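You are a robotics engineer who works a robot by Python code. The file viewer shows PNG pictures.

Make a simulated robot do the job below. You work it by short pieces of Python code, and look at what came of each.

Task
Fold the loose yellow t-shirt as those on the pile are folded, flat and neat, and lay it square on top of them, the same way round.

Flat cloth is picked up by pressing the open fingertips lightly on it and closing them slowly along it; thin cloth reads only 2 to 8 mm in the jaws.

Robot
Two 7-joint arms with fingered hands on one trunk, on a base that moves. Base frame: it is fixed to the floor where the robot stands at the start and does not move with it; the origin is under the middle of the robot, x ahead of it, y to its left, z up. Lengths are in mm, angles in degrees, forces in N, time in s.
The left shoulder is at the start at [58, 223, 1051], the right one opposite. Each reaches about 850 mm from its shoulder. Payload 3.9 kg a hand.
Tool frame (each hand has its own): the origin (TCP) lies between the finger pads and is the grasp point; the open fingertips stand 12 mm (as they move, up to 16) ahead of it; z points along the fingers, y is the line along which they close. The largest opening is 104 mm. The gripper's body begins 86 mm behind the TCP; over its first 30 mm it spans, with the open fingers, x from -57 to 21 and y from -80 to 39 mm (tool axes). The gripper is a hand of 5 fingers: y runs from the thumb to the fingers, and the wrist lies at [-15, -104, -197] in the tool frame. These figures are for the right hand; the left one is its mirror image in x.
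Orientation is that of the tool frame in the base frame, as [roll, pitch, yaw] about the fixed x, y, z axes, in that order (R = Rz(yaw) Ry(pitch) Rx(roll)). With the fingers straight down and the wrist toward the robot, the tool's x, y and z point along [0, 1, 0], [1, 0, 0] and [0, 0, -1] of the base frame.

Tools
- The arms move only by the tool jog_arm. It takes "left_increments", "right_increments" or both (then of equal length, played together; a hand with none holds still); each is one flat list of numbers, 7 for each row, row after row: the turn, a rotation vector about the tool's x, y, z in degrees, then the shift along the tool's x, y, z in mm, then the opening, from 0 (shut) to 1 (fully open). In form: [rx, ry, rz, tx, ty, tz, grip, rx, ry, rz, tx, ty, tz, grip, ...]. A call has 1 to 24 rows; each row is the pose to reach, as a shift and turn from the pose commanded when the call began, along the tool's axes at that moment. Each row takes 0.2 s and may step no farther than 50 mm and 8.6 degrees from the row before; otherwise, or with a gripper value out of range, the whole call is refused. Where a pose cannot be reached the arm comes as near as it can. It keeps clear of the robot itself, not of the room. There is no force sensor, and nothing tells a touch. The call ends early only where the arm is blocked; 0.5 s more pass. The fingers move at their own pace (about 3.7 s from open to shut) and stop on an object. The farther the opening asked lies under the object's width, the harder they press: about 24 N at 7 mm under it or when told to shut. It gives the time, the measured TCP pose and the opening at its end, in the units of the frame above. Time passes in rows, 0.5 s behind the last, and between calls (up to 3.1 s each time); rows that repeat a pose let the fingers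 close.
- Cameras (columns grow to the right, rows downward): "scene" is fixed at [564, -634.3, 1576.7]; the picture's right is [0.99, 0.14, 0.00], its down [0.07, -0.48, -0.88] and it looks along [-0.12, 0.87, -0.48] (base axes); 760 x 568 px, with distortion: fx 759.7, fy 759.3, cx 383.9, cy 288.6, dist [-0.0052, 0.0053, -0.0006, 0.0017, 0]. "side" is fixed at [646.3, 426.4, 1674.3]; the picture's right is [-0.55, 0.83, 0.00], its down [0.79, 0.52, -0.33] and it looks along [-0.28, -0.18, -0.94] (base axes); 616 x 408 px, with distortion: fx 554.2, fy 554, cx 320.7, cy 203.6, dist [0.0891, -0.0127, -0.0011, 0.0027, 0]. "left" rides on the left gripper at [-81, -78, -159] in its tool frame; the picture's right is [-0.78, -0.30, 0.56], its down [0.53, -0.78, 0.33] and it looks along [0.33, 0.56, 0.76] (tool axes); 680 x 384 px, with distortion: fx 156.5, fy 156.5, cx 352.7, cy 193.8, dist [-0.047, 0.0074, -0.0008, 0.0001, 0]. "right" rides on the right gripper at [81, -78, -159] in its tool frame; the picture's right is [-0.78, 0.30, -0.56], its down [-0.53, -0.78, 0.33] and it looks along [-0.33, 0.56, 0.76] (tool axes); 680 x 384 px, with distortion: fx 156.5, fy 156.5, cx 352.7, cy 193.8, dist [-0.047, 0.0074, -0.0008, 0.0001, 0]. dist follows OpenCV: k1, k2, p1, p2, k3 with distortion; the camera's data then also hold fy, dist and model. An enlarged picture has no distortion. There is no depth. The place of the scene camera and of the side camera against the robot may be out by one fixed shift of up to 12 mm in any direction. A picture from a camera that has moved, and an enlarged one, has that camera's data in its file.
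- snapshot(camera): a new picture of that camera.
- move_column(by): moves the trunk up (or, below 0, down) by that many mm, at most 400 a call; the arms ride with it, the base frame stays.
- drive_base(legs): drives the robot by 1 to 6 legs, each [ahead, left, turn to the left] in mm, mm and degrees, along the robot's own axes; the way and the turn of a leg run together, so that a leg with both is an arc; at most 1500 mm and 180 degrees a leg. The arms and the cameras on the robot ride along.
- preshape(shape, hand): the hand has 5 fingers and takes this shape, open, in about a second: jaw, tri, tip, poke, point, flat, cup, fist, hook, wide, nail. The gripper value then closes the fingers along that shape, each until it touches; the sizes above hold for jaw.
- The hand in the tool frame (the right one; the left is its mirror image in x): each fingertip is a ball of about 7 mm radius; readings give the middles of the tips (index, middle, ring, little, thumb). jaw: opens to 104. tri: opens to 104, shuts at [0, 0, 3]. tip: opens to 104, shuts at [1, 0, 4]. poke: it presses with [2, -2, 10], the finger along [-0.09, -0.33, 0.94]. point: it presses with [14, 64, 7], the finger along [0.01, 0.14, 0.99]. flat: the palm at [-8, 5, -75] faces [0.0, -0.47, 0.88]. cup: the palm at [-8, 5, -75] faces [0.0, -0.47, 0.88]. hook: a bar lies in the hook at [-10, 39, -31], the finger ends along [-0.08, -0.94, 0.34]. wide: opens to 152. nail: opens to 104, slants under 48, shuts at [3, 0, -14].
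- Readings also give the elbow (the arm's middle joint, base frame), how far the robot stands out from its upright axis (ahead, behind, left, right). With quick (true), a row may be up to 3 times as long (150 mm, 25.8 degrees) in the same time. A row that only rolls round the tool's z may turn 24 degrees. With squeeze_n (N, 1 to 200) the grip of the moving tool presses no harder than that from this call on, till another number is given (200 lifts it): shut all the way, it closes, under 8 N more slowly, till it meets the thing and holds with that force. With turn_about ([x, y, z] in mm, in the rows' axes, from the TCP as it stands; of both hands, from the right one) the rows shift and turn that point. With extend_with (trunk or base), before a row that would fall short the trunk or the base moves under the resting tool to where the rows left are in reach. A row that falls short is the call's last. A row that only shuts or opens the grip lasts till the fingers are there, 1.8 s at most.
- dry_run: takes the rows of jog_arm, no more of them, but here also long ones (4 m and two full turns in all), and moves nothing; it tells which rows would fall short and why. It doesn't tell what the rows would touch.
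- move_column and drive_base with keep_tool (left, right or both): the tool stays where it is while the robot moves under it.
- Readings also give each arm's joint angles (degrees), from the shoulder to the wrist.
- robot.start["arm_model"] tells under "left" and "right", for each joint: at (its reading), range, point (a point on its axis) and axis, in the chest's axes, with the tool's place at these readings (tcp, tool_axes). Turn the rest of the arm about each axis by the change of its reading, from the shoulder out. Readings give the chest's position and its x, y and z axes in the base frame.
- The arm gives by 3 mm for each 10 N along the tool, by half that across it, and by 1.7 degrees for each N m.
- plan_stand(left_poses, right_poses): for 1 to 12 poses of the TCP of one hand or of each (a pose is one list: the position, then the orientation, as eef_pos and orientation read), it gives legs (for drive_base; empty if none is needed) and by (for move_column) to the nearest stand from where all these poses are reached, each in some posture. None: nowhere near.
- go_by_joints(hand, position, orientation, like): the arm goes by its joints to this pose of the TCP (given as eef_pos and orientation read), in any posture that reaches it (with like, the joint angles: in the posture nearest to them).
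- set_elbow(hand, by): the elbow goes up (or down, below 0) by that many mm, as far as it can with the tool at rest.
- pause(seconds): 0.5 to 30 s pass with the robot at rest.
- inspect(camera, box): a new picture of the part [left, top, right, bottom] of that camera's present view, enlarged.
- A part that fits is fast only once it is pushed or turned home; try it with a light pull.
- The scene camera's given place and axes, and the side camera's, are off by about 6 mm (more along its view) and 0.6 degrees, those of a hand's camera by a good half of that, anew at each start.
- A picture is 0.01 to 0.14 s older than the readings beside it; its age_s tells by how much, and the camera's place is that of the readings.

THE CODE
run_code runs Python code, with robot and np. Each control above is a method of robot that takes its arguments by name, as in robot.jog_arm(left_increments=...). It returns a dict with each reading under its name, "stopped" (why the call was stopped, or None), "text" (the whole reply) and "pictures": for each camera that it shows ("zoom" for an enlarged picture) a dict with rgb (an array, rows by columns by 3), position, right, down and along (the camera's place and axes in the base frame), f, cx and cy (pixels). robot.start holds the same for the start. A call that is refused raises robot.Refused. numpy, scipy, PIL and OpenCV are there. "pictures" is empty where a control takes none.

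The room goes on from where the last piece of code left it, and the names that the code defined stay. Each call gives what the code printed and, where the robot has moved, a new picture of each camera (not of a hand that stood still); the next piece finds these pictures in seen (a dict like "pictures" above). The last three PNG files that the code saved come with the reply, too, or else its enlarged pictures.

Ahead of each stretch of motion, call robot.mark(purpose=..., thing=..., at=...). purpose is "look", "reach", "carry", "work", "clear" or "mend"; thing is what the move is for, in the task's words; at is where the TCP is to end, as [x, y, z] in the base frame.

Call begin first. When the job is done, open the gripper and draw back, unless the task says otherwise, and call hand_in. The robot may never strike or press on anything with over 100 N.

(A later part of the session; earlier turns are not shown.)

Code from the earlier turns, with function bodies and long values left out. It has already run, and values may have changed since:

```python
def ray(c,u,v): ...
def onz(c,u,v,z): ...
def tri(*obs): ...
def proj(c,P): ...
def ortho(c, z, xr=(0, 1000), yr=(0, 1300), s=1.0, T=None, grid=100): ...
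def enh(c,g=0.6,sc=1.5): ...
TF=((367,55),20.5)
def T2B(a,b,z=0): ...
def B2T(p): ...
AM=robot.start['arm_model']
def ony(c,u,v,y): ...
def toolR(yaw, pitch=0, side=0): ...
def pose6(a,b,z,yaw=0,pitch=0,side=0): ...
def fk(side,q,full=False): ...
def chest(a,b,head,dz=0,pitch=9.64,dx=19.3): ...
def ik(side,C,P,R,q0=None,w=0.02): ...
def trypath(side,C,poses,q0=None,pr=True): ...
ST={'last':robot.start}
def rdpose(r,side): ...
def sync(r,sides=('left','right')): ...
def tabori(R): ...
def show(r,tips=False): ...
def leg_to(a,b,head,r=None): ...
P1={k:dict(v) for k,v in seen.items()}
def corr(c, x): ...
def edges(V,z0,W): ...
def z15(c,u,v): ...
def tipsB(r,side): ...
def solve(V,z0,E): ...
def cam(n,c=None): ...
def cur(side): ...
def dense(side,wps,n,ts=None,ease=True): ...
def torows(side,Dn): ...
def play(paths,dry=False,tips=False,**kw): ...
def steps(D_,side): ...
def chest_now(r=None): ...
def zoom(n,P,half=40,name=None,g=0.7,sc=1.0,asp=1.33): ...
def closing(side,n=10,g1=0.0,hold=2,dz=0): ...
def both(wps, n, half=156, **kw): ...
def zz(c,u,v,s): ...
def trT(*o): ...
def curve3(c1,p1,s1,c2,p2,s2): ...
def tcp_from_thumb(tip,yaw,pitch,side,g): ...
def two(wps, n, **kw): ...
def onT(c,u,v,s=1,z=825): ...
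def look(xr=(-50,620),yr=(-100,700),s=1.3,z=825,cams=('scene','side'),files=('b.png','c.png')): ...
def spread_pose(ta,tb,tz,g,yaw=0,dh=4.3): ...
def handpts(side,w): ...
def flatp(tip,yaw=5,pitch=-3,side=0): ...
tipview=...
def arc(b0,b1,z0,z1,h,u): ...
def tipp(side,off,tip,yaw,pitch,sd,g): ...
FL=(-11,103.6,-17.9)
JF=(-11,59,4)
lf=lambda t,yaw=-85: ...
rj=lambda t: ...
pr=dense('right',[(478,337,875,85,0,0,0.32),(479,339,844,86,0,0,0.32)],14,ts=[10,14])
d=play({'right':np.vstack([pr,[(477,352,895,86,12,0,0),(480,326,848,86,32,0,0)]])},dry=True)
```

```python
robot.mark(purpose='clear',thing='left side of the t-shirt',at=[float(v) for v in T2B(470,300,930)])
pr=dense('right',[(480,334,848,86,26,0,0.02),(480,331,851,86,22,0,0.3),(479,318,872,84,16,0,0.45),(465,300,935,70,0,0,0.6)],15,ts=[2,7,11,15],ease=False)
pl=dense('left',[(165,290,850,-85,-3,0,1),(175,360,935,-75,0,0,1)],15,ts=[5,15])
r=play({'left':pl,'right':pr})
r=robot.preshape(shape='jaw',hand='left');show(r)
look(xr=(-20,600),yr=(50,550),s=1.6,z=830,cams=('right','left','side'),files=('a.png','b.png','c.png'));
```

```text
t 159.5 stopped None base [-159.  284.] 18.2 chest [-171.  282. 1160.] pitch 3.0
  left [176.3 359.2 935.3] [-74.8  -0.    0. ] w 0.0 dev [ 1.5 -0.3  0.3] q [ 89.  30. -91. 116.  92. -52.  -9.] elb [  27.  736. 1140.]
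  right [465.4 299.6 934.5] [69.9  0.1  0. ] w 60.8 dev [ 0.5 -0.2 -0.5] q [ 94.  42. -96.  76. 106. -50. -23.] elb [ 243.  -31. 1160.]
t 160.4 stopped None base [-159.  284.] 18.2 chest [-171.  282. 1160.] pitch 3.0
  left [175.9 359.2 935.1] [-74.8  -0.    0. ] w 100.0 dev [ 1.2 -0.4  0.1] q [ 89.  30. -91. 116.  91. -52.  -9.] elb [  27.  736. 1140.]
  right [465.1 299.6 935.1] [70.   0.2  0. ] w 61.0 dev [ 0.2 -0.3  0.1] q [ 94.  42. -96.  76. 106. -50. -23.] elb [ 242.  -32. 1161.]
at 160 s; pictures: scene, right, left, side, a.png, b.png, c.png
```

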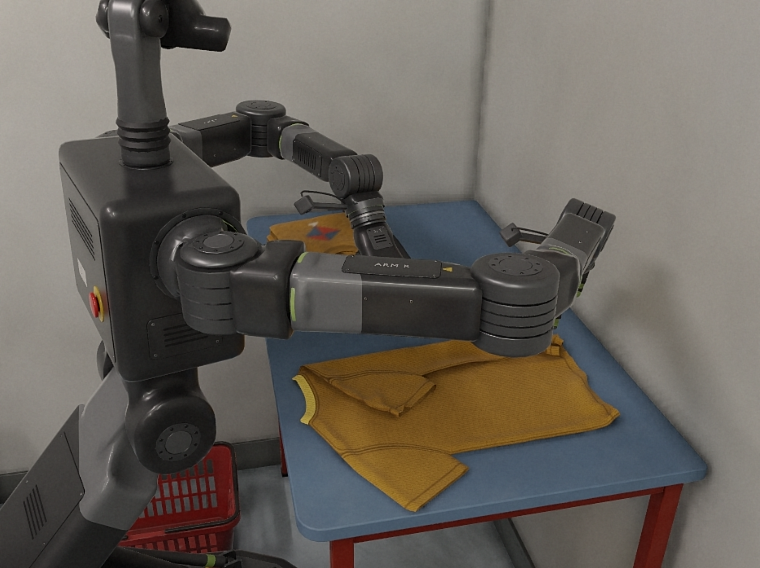

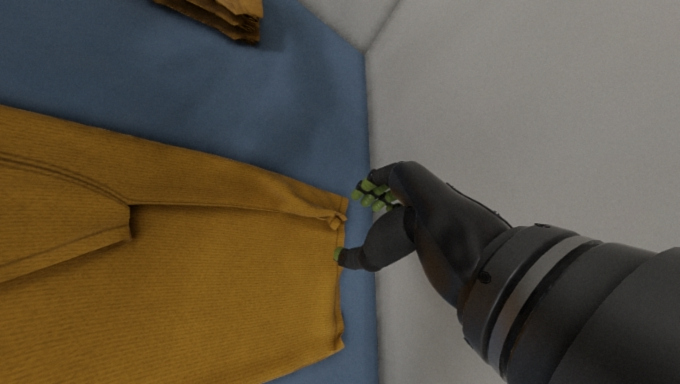

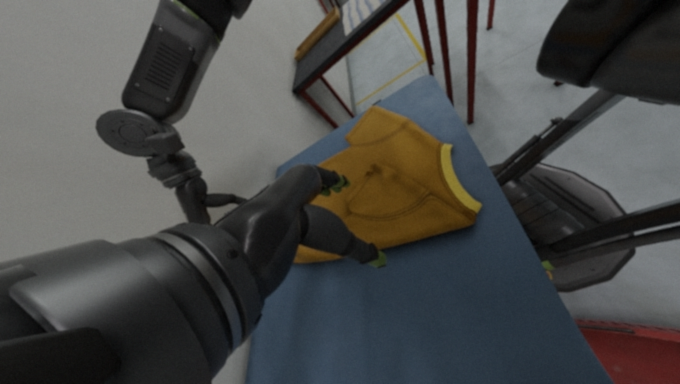

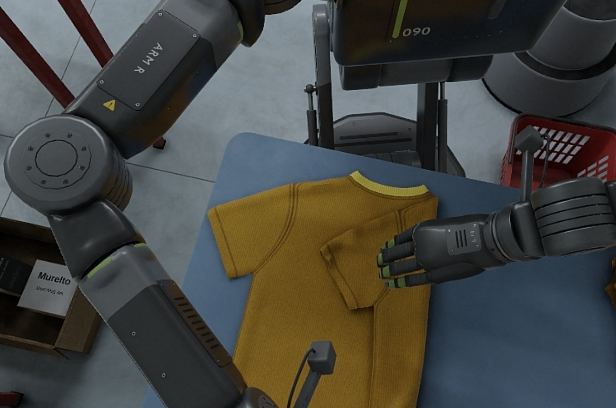

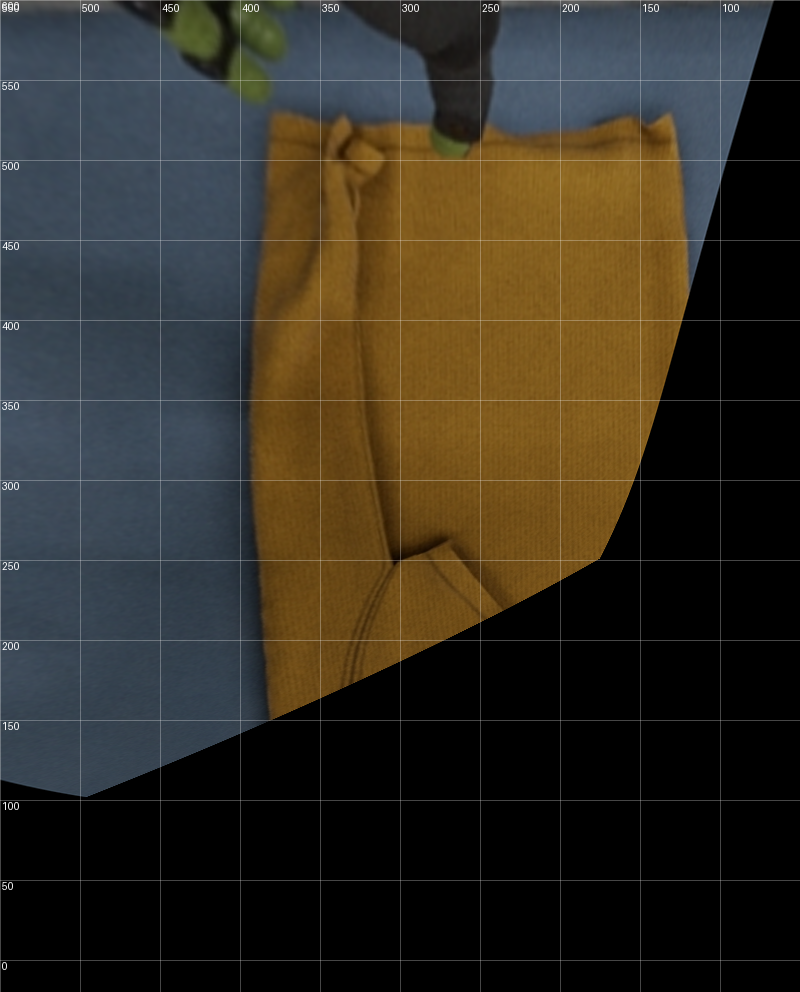

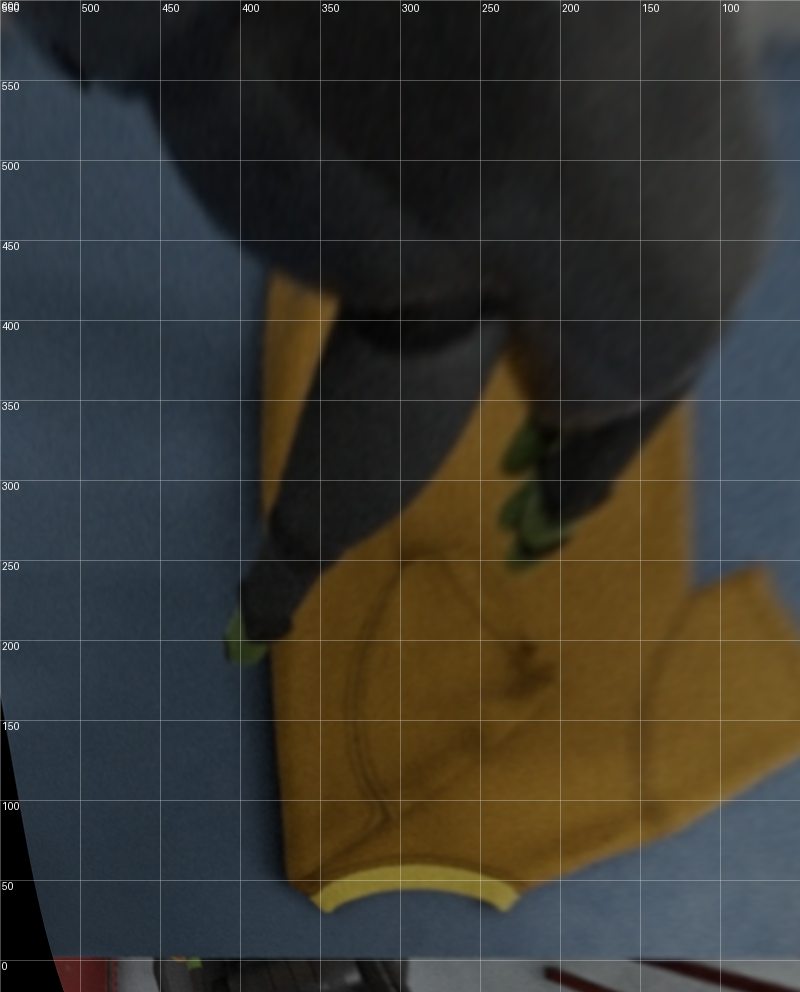

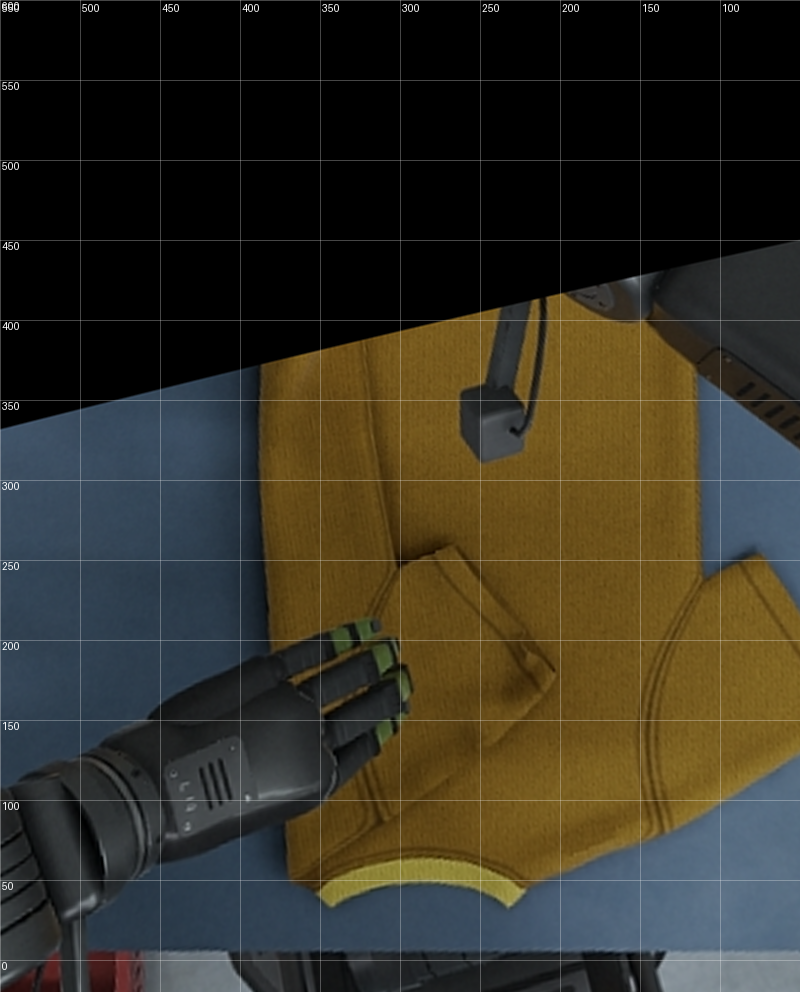

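```python
ZB=zoom('scene',T2B(440,350,838),45,'a.png',0.6,1.3);ZC=zoom('right',T2B(460,345,838),45,'b.png',0.6,1.5);ZG=zoom('scene',T2B(500,135,832),25,'c.png',0.6,1.3)
```

```text
at 160 s; pictures: a.png, b.png, c.png
```

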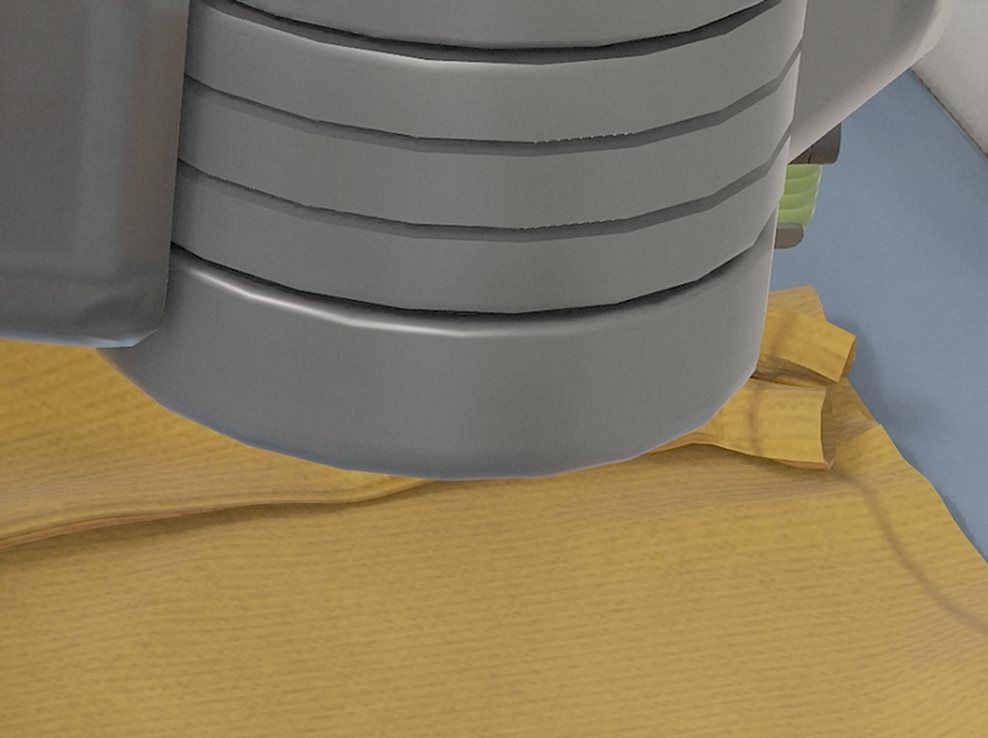

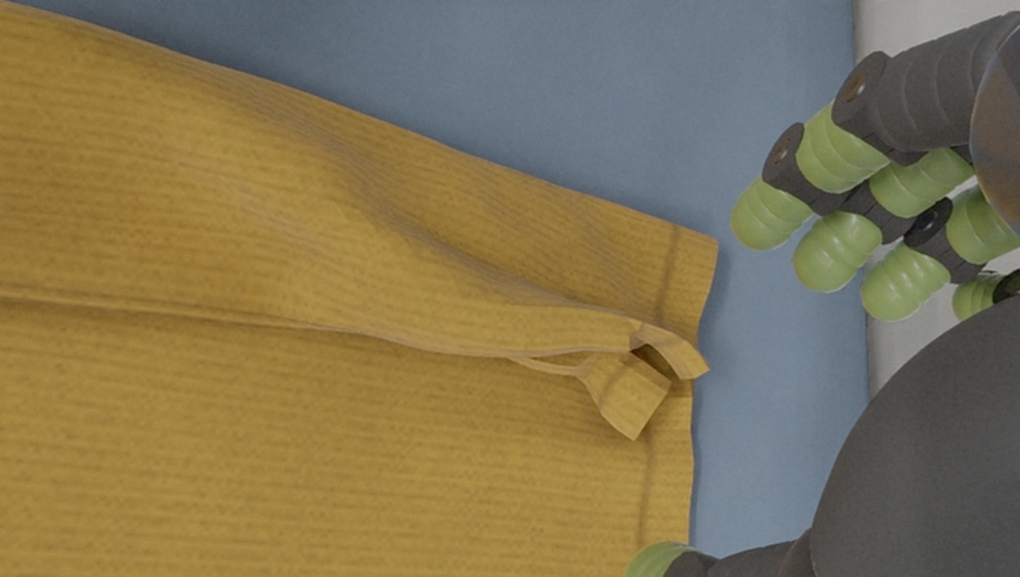

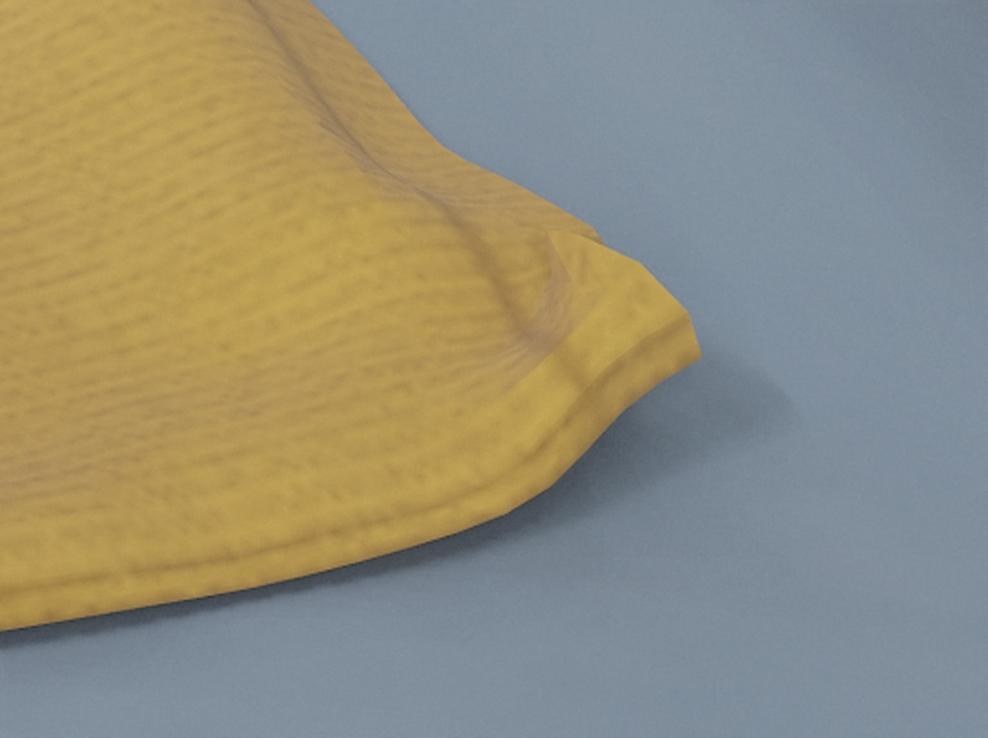

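```python
ZH=zoom('right',T2B(500,135,832),35,'a.png',0.6,1.5)
Sc=cam('scene',robot.snapshot(camera='scene')['pictures']['scene'])
for z in (790,760): print('leg',B2T(onz(Sc,331,543,z)).round(),B2T(onz(Sc,354,540,z)).round())
L1=cam('left',P1['left']);print('leg foot',B2T(onz(L1,543,193,0)).round())
zoom('left',T2B(40,40,300),70,'b.png',0.6,1.5);
```

```text
leg [ 43.  12. 790.] [ 74.  10. 790.]
leg [ 47.  39. 760.] [ 79.  38. 760.]
leg foot [56. 34.  0.]
at 160 s; pictures: a.png, b.png
```

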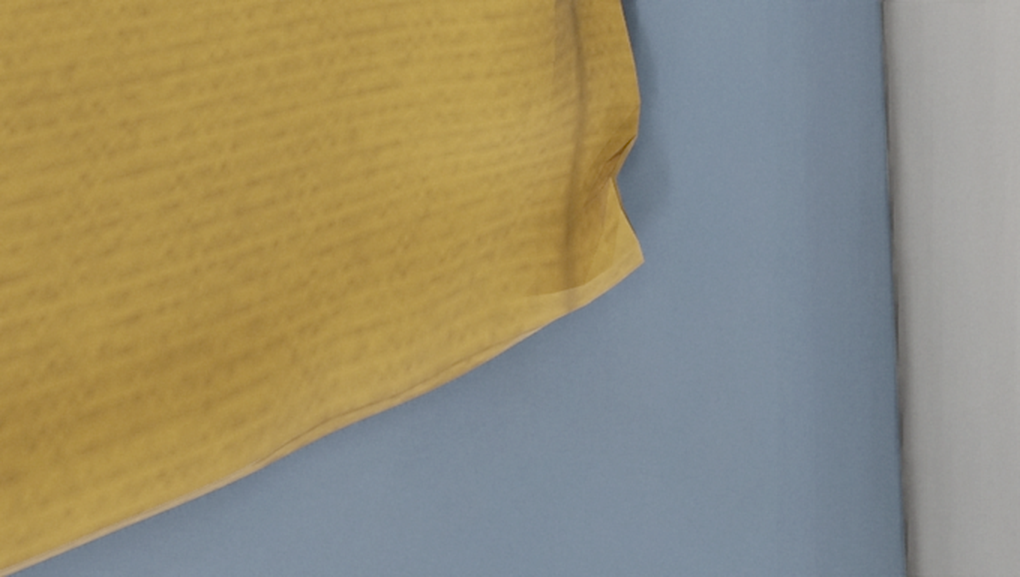

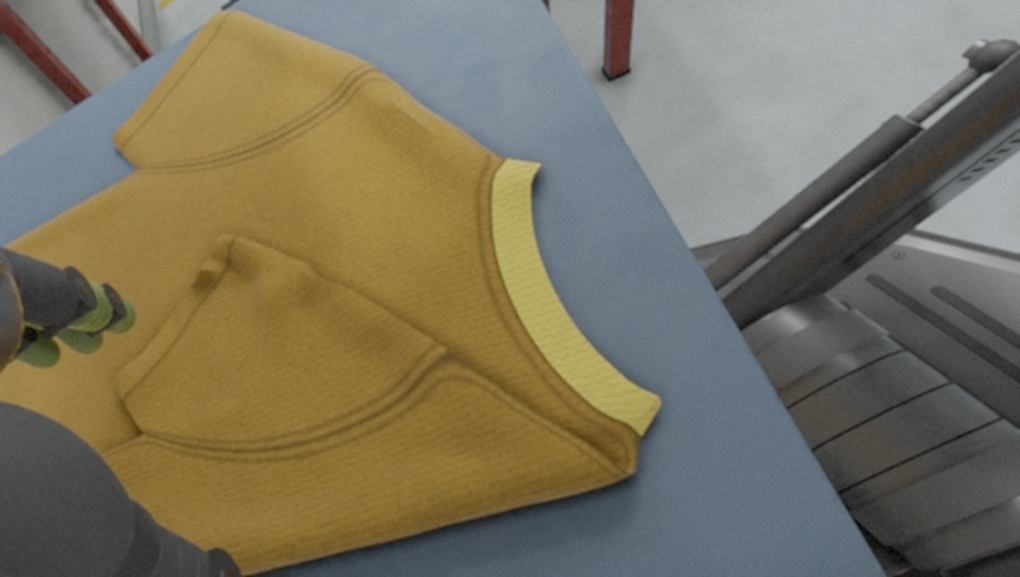

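```python
o=look(xr=(-50,620),yr=(-50,520),s=1.5)
enh(cam('scene',robot.snapshot(camera='scene')['pictures']['scene']),0.8,1.5).save('a.png')
print(trT(zz(ZG,701,357,1.3),zz(ZH,643,262,1.5)))
print(cur('left'),cur('right'),FL,JF)
```

```text
(array([524.3, 133.6, 834.2]), [2.5, 2.5])
[175. 360. 935. -75.  -0.   0.   1.] [ 4.65e+02  3.00e+02  9.35e+02  7.00e+01 -0.00e+00  0.00e+00  6.00e-01] (-11, 103.6, -17.9) (-11, 59, 4)
at 160 s; pictures: b.png, c.png, a.png
```

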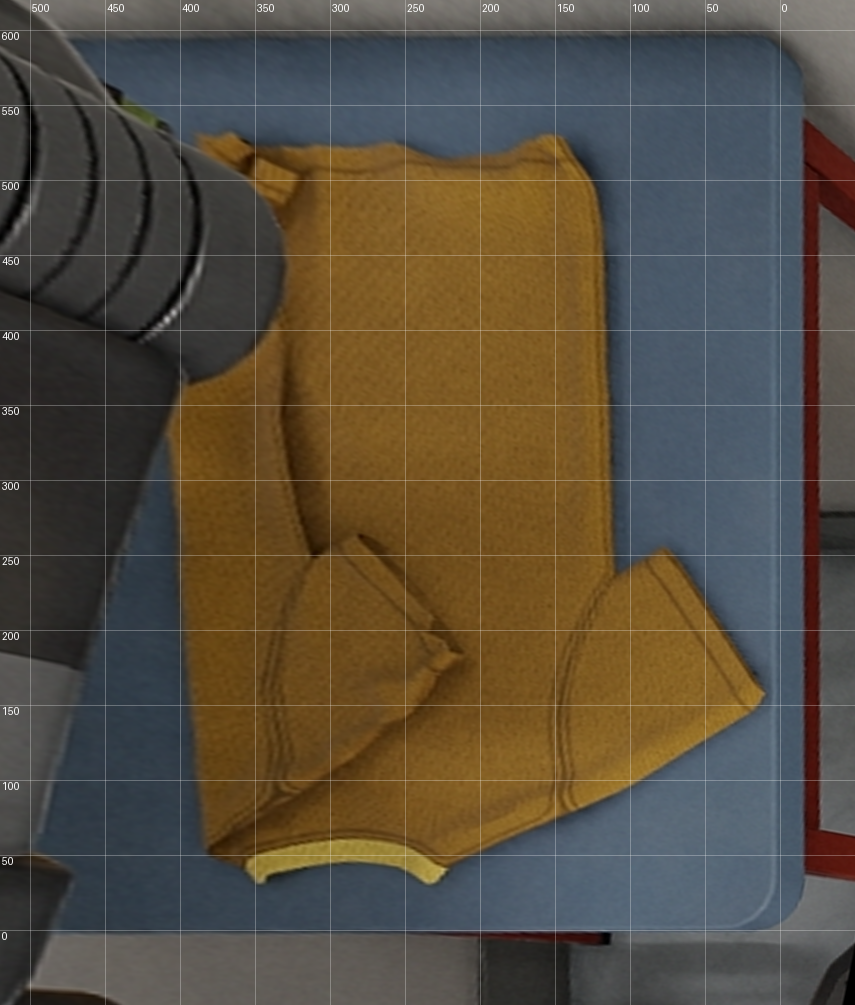

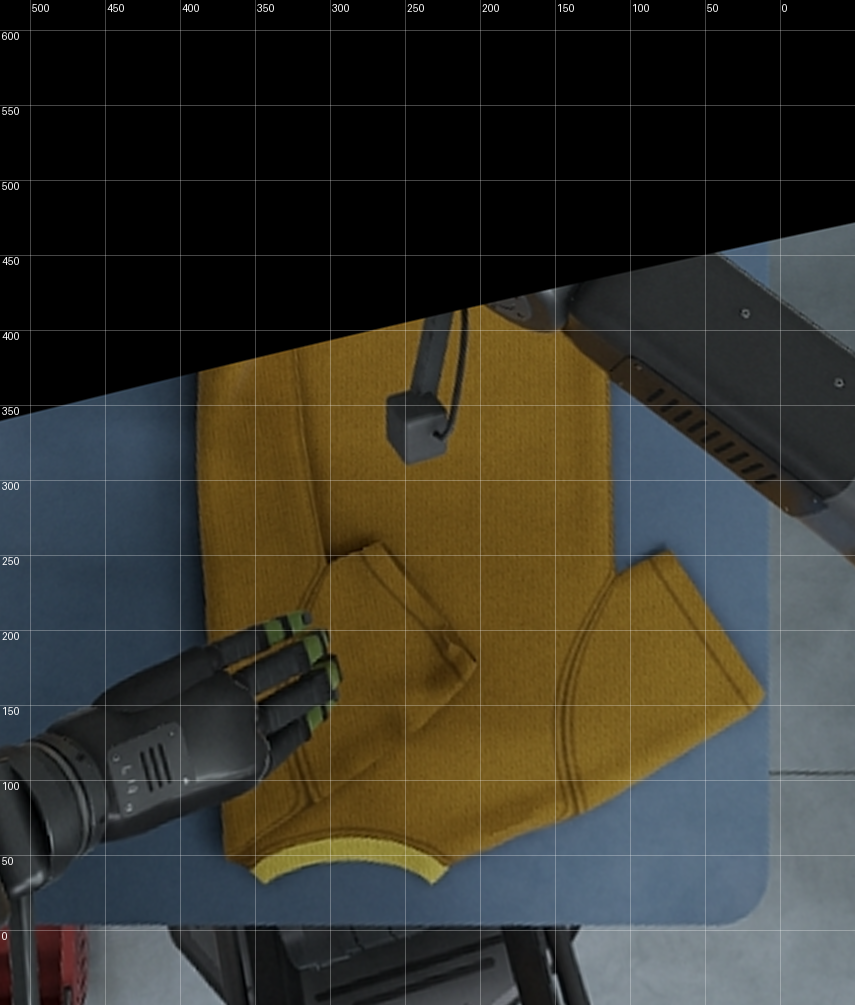

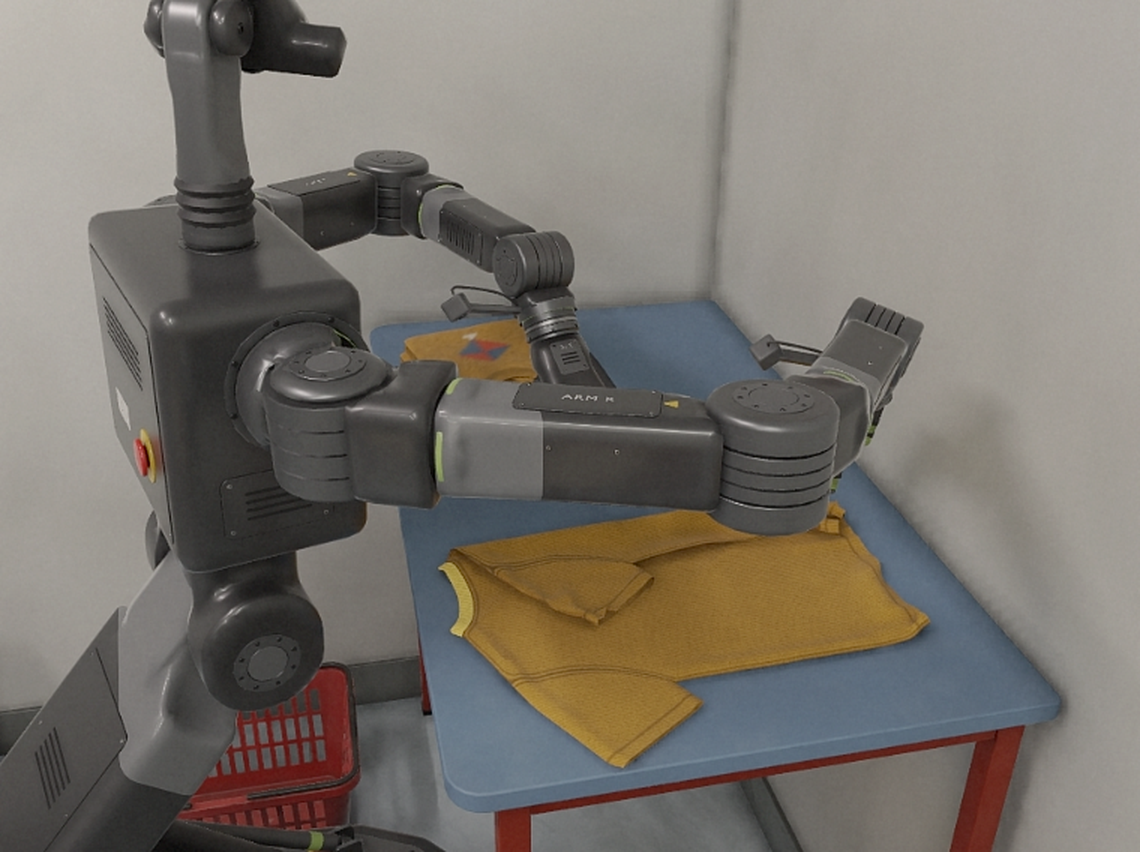

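```python
r=ST['last'];show(r)
C=chest(-152,290,-27,103,3,-12)
ql=np.array(r['left_joint angles']);qr=np.array(r['right_joint angles'])
trypath('left',C,[(131,100,935,-120,0,0),(350,120,920,-95,0,0),(510,120,870,-80,0,0),(510,120,832,-80,0,0),(510,138,832,-80,0,0),(510,190,880,-80,15,0),(510,237,842,-80,30,0),(510,270,900,-80,30,0)],ql)
trypath('right',C,[(293,-146,935,25,0,0),(200,0,900,60,0,0),(166,47,832,77,0,0),(170,67,832,77,0,0),(170,180,940,80,-8,0),(170,295,845,80,-15,0),(170,320,900,80,-15,0)],qr)
print(AM['left']['range'],AM['right']['range'])
zoom('scene',T2B(500,140,825),32,'a.png',sc=1.3)
zoom('scene',T2B(190,60,825),55,'b.png',sc=1.3)
```

```text
t 160.4 stopped None base [-159.  284.] 18.2 chest [-171.  282. 1160.] pitch 3.0
  left [175.9 359.2 935.1] [-74.8  -0.    0. ] w 100.0 dev [ 1.2 -0.4  0.1] q [ 89.  30. -91. 116.  91. -52.  -9.] elb [  27.  736. 1140.]
  right [465.1 299.6 935.1] [70.   0.2  0. ] w 61.0 dev [ 0.2 -0.3  0.1] q [ 94.  42. -96.  76. 106. -50. -23.] elb [ 242.  -32. 1161.]
left (131, 100, 935, -120, 0, 0) err 0 0 [ 89.  29. -91. 116.  91. -52.  -8.] elb [ 300.  468. 1140.] wr [ 196.  183. 1132.]
left (350, 120, 920, -95, 0, 0) err 0 0 [ 87.  37. -88.  89.  97. -53. -20.] elb [ 296.  515. 1130.] wr [ 374.  223. 1117.]
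left (510, 120, 870, -80, 0, 0) err 0 0 [ 81.  24. -83.  45. 104. -54. -40.] elb [ 293.  438. 1100.] wr [ 507.  226. 1067.]
left (510, 120, 832, -80, 0, 0) err 0 0 [ 78.  22. -82.  41. 104. -52. -44.] elb [ 288.  428. 1081.] wr [ 507.  226. 1029.]
left (510, 138, 832, -80, 0, 0) err 0 0 [ 78.  25. -82.  46. 104. -51. -43.] elb [ 290.  449. 1081.] wr [ 507.  244. 1029.]
left (510, 190, 880, -80, 15, 0) err 0 0 [ 72.  42. -73.  64. 112. -45. -50.] elb [ 280.  550. 1072.] wr [ 498.  342. 1043.]
left (510, 237, 842, -80, 30, 0) err 0 0 [ 52.  46. -54.  63. 129. -44. -78.] elb [ 243.  590. 1013.] wr [492. 426. 961.]
left (510, 270, 900, -80, 30, 0) err 0 0 [ 55.  54. -54.  70. 129. -46. -71.] elb [ 240.  625. 1043.] wr [ 492.  459. 1019.]
right (293, -146, 935, 25, 0, 0) err 0 0 [ 94.  42. -96.  77. 106. -50. -23.] elb [ -97. -223. 1159.] wr [ 205. -204. 1132.]
right (200, 0, 900, 60, 0, 0) err 0 0 [ 89.  45. -96. 101. 109. -52. -40.] elb [-110. -228. 1139.] wr [ 161.  -98. 1097.]
right (166, 47, 832, 77, 0, 0) err 0 0 [ 81.  41. -98. 102. 108. -52. -55.] elb [ -92. -215. 1101.] wr [ 157.  -58. 1029.]
right (170, 67, 832, 77, 0, 0) err 0 0 [ 81.  38. -98. 102. 106. -50. -51.] elb [ -79. -209. 1101.] wr [ 161.  -38. 1029.]
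right (170, 180, 940, 80, -8, 0) err 0 0 [ 98.  20. -97. 108. 104. -57. -23.] elb [   6. -149. 1181.] wr [ 172.  103. 1150.]
right (170, 295, 845, 80, -15, 0) err 0 0 [  91.   -4. -106.   97.   89.  -53.   -7.] elb [  79.  -32. 1143.] wr [ 176.  243. 1063.]
right (170, 320, 900, 80, -15, 0) err 0 0 [  96.   -7. -100.   96.   94.  -58.   -5.] elb [  84.  -15. 1172.] wr [ 176.  268. 1118.]
[[-66.0, 170.0], [-23.0, 147.0], [-147.0, 147.0], [2.0, 144.0], [-164.0, 164.0], [-115.0, 115.0], [-172.0, 172.0]] [[-66.0, 170.0], [-23.0, 147.0], [-147.0, 147.0], [2.0, 144.0], [-164.0, 164.0], [-115.0, 115.0], [-172.0, 172.0]]
at 160 s; pictures: a.png, b.png
```

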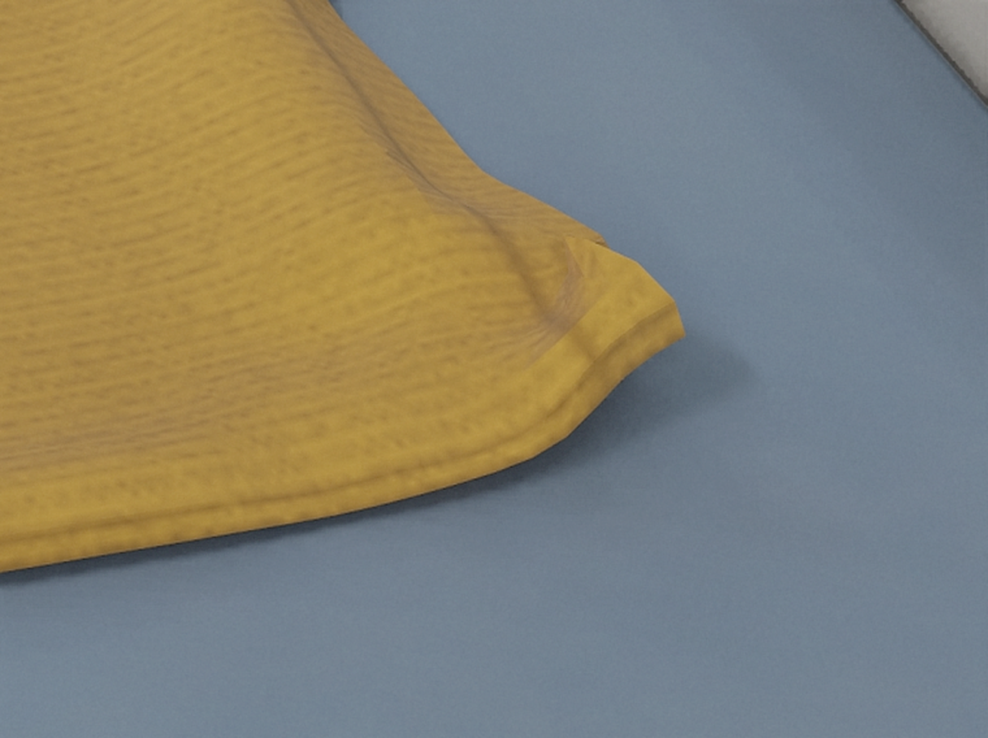

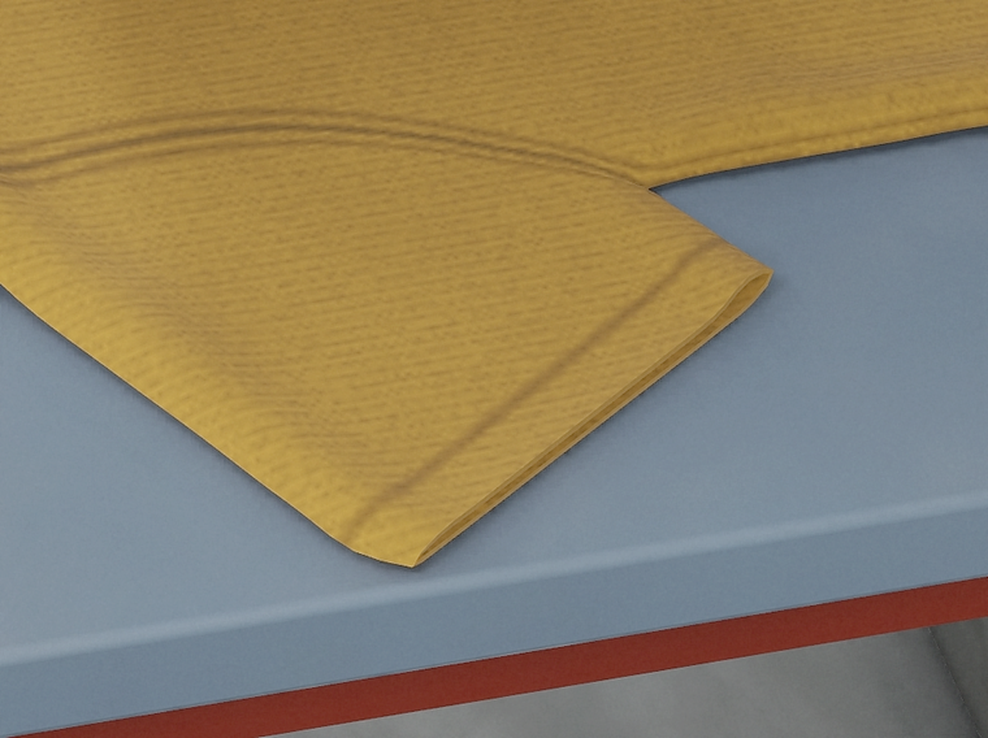

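```python
robot.mark(purpose='reach',thing='right sleeve and right hem corner of the yellow t-shirt',at=[float(x) for x in T2B(166,47,832)])
leg=leg_to(-152,290,-27);print(leg)
r=robot.drive_base(legs=[leg]);sync(r);show(r)
print(cur('left'),cur('right'))
```

```text
[6.72361655403747, 6.395788851208784, -45.20000000000001]
t 162.9 stopped None base [-154.  292.] -26.9 chest [-165.  297. 1160.] pitch 3.0
  left [136.1 107.2 935.2] [-1.197e+02 -1.000e-01  0.000e+00] w 97.2 dev [0. 0. 0.] q [ 89.  30. -91. 116.  91. -52.  -9.] elb [ 298.  479. 1140.]
  right [ 298.8 -138.9  934.9] [25.1  0.2 -0. ] w 61.0 dev [0. 0. 0.] q [ 94.  42. -96.  76. 106. -50. -23.] elb [ -93. -216. 1160.]
[ 1.36072543e+02  1.07237508e+02  9.35200000e+02 -1.19700000e+02
 -1.00000000e-01  0.00000000e+00  1.00000000e+00] [ 2.98766526e+02 -1.38928266e+02  9.34900000e+02  2.51000000e+01
  2.00000000e-01 -1.59027734e-15  6.00000000e-01]
at 163 s; pictures: scene, right, left, side
```

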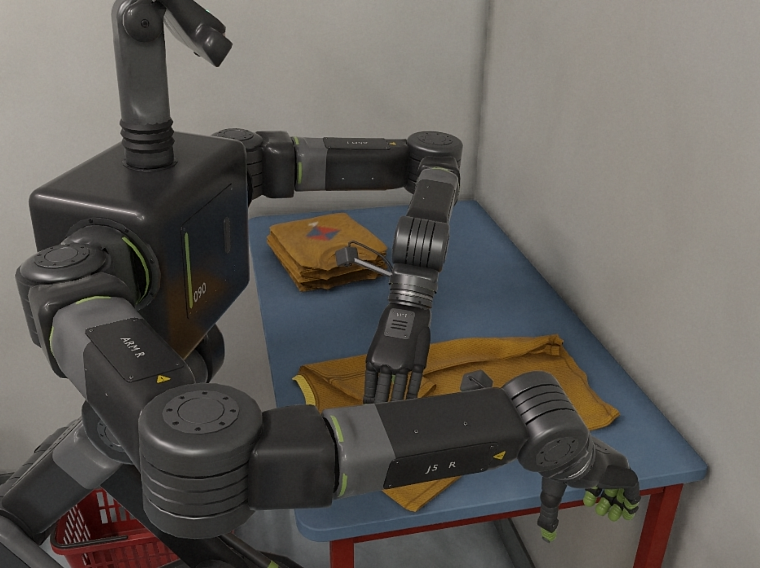

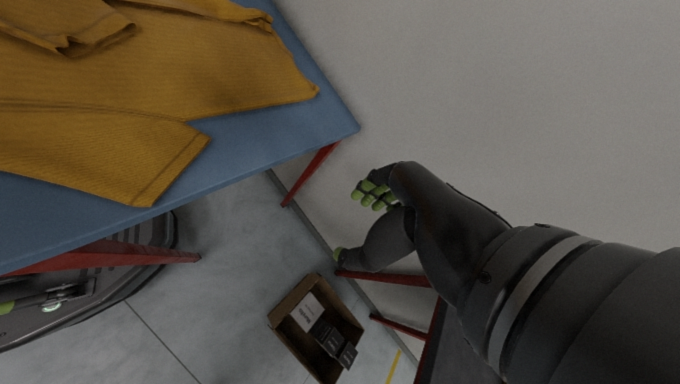

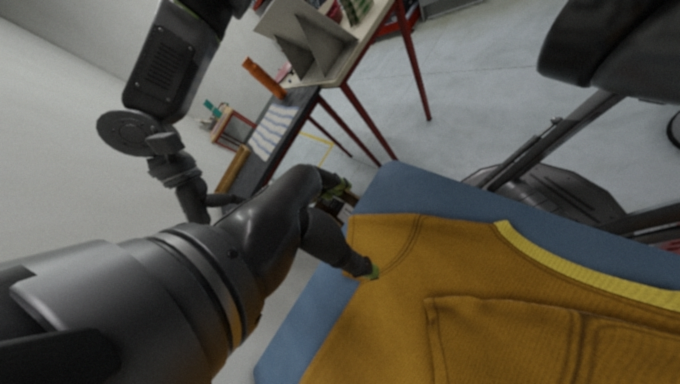

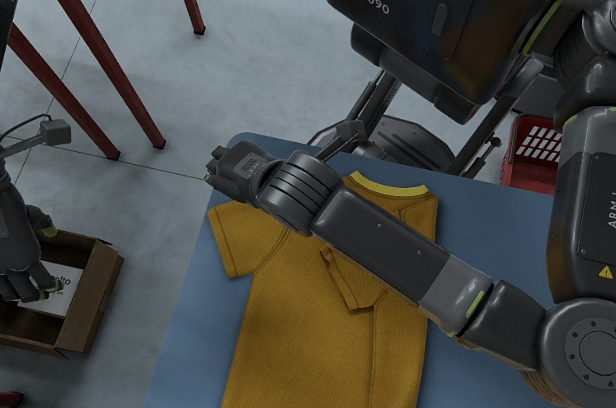

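```python
wl=tcp_from_thumb((507,156,829),-85,0,0,0.45);wr=tcp_from_thumb((159,20,829),77,0,0,0.40);print(np.round(wl,1),np.round(wr,1))
hl=list(wl);hl[2]=856;hr=list(wr);hr[2]=850
DL=dense('left',[(380,120,915,-95,0,0,0.6),(500,124,880,-86,0,0,0.45),hl],14,ts=[0.5,0.82,1])
DR=dense('right',[(225,-60,915,50,0,0,0.5),(170,38,878,74,0,0,0.40),hr],14,ts=[0.5,0.84,1])
print(steps(DL,'left'),steps(DR,'right'))
r=play({'left':DL,'right':DR},dry=True)
```

```text
[ 5.097e+02  1.252e+02  8.320e+02 -8.500e+01  0.000e+00  0.000e+00
  4.000e-01] [1.654e+02 4.760e+01 8.320e+02 7.700e+01 0.000e+00 0.000e+00 4.000e-01]
(np.float64(41.4), np.float64(3.9)) (np.float64(36.5), np.float64(7.4))
every row is in reach
left fingertips at the last pose, as now bent (base frame): [[819.0, 297.0, 853.0], [836.0, 302.0, 852.0], [851.0, 309.0, 856.0], [863.0, 319.0, 874.0], [775.0, 406.0, 855.0]]
right fingertips at the last pose, as now bent (base frame): [[494.0, 195.0, 846.0], [511.0, 197.0, 846.0], [528.0, 200.0, 850.0], [543.0, 203.0, 862.0], [510.0, 119.0, 847.0]]
at 165 s; pictures: scene, side
```

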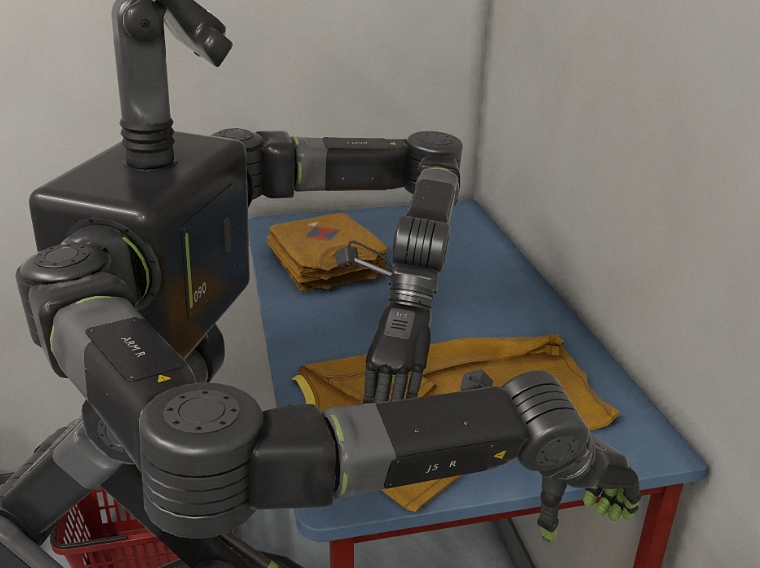

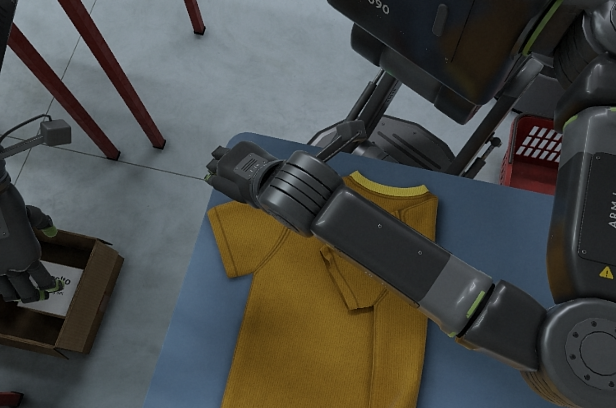

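```python
r=play({'left':DL,'right':DR},tips=True)
tipview('left',name='a.png',half=80,z=828);tipview('right',name='b.png',half=80)
zoom('scene',T2B(505,130,835),40,'c.png',sc=1.3)
```

```text
t 170.1 stopped None base [-154.  292.] -26.8 chest [-163.  298. 1159.] pitch 3.1
  left [510.5 125.9 855.8] [-84.9   0.2  -0.1] w 45.6 dev [ 0.5  0.9 -0.2] q [ 80.  21. -81.  39. 107. -57. -50.] elb [ 288.  430. 1092.]
    tips [[-5.8, 30.1, 3.9], [11.0, 30.0, 4.4], [26.3, 30.8, 0.1], [42.4, 34.0, -12.4], [0.1, -30.6, 2.9]]
  right [166.2  48.7 849.6] [76.9  0.   0.2] w 41.7 dev [ 0.4  1.3 -0.4] q [ 82.  42. -96. 103. 109. -54. -53.] elb [ -96. -214. 1108.]
    tips [[5.7, 28.1, 3.7], [-11.2, 27.7, 4.1], [-28.8, 28.5, -0.2], [-43.0, 30.0, -11.0], [0.0, -28.5, 3.2]]
at 170 s; pictures: scene, right, left, side, a.png, b.png, c.png
```

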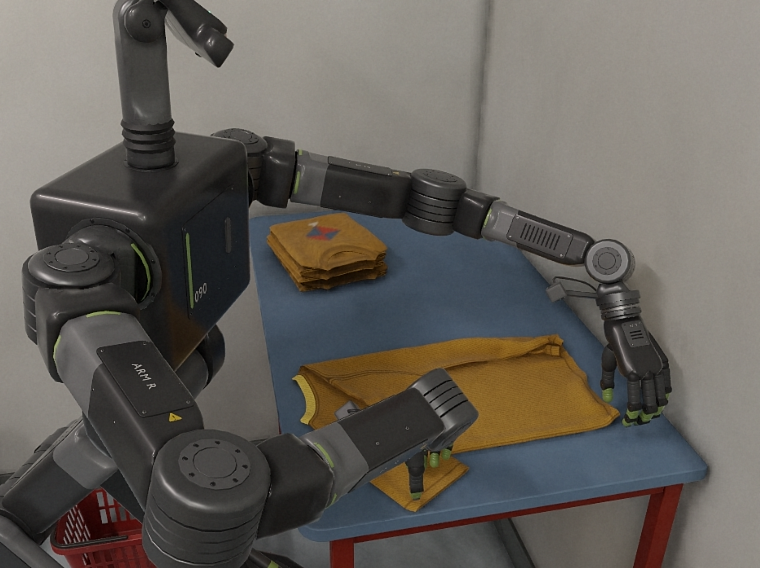

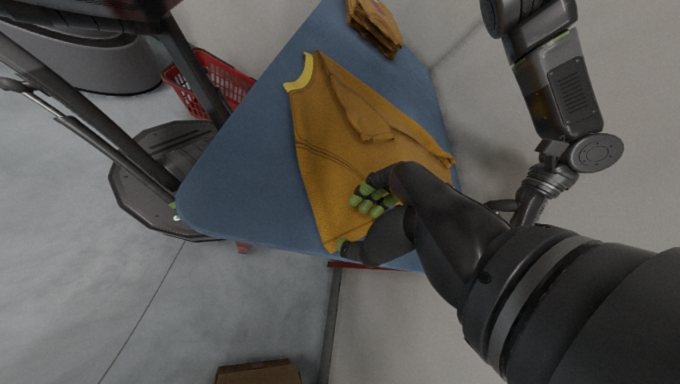

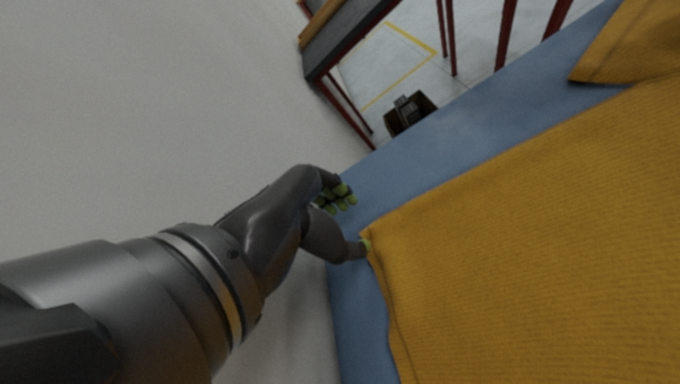

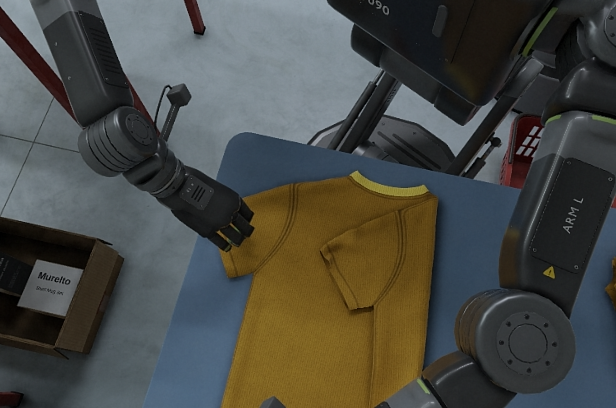

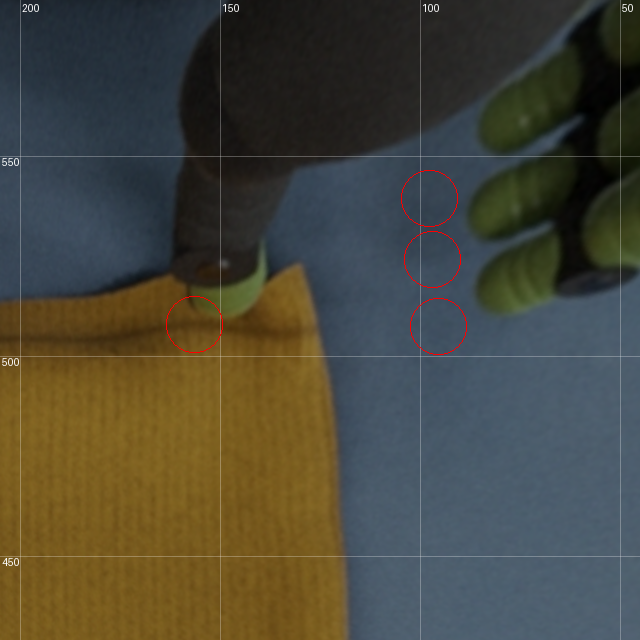

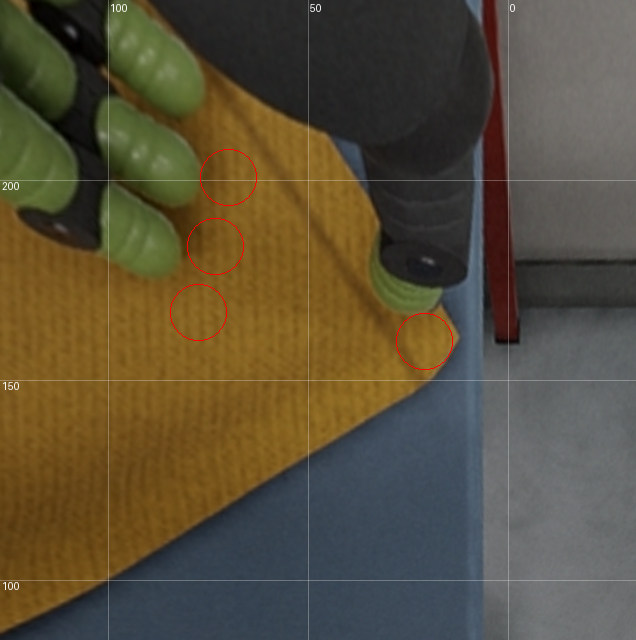

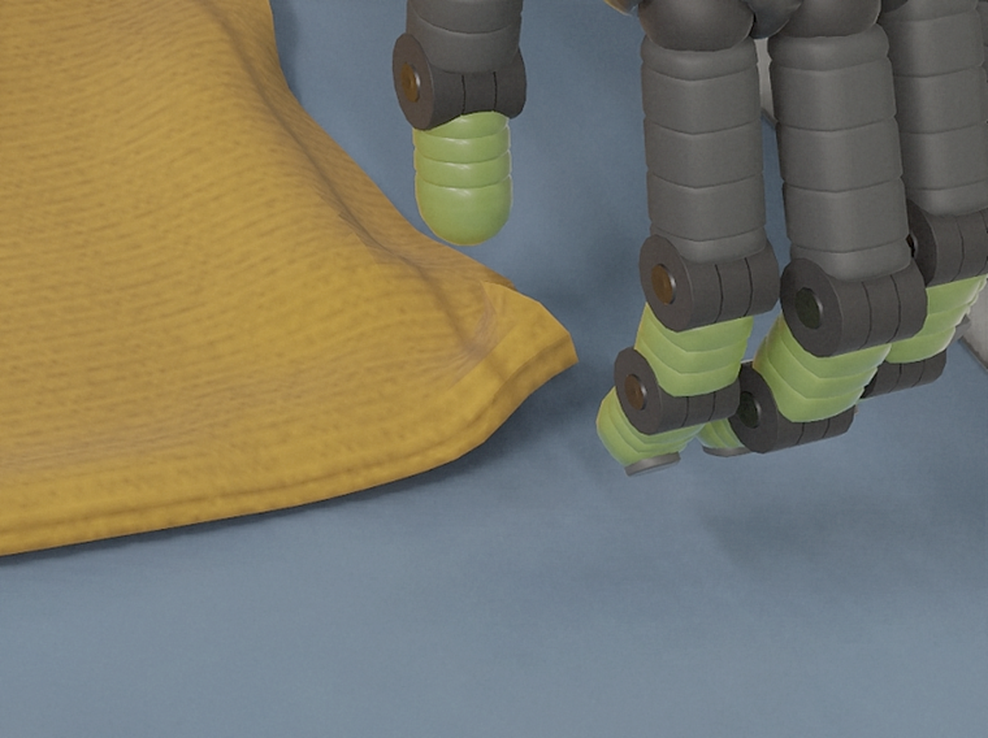

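```python
wl=[505.5,124.5,832.5,-85,0,0,0.45];wr=[165,46.5,832.3,77,0,0,0.40]
DL=dense('left',[wl],4);DR=dense('right',[wr],4)
r=play({'left':DL,'right':DR},tips=True)
tipview('left',name='a.png',half=70,z=828);tipview('right',name='b.png',half=70)
zoom('scene',T2B(505,130,835),32,'c.png',sc=1.3)
```

```text
t 171.4 stopped None base [-154.  292.] -26.8 chest [-164.  298. 1159.] pitch 3.0
  left [506.5 124.9 834.6] [-84.8   0.1   0. ] w 45.9 dev [0.8 0.8 2.1] q [ 78.  20. -81.  38. 106. -55. -51.] elb [ 285.  427. 1081.]
    tips [[-5.8, 30.1, 3.9], [11.0, 30.0, 4.4], [26.3, 30.8, 0.1], [42.4, 34.0, -12.4], [0.1, -30.6, 2.9]]
  right [165.2  47.6 833.4] [76.9  0.1  0.1] w 41.7 dev [-0.2  1.1  1.1] q [ 80.  42. -96. 102. 108. -52. -55.] elb [ -96. -212. 1100.]
    tips [[5.7, 28.1, 3.7], [-11.2, 27.7, 4.1], [-28.8, 28.5, -0.2], [-43.0, 30.0, -11.0], [0.0, -28.5, 3.2]]
at 171 s; pictures: scene, right, left, side, a.png, b.png, c.png
```

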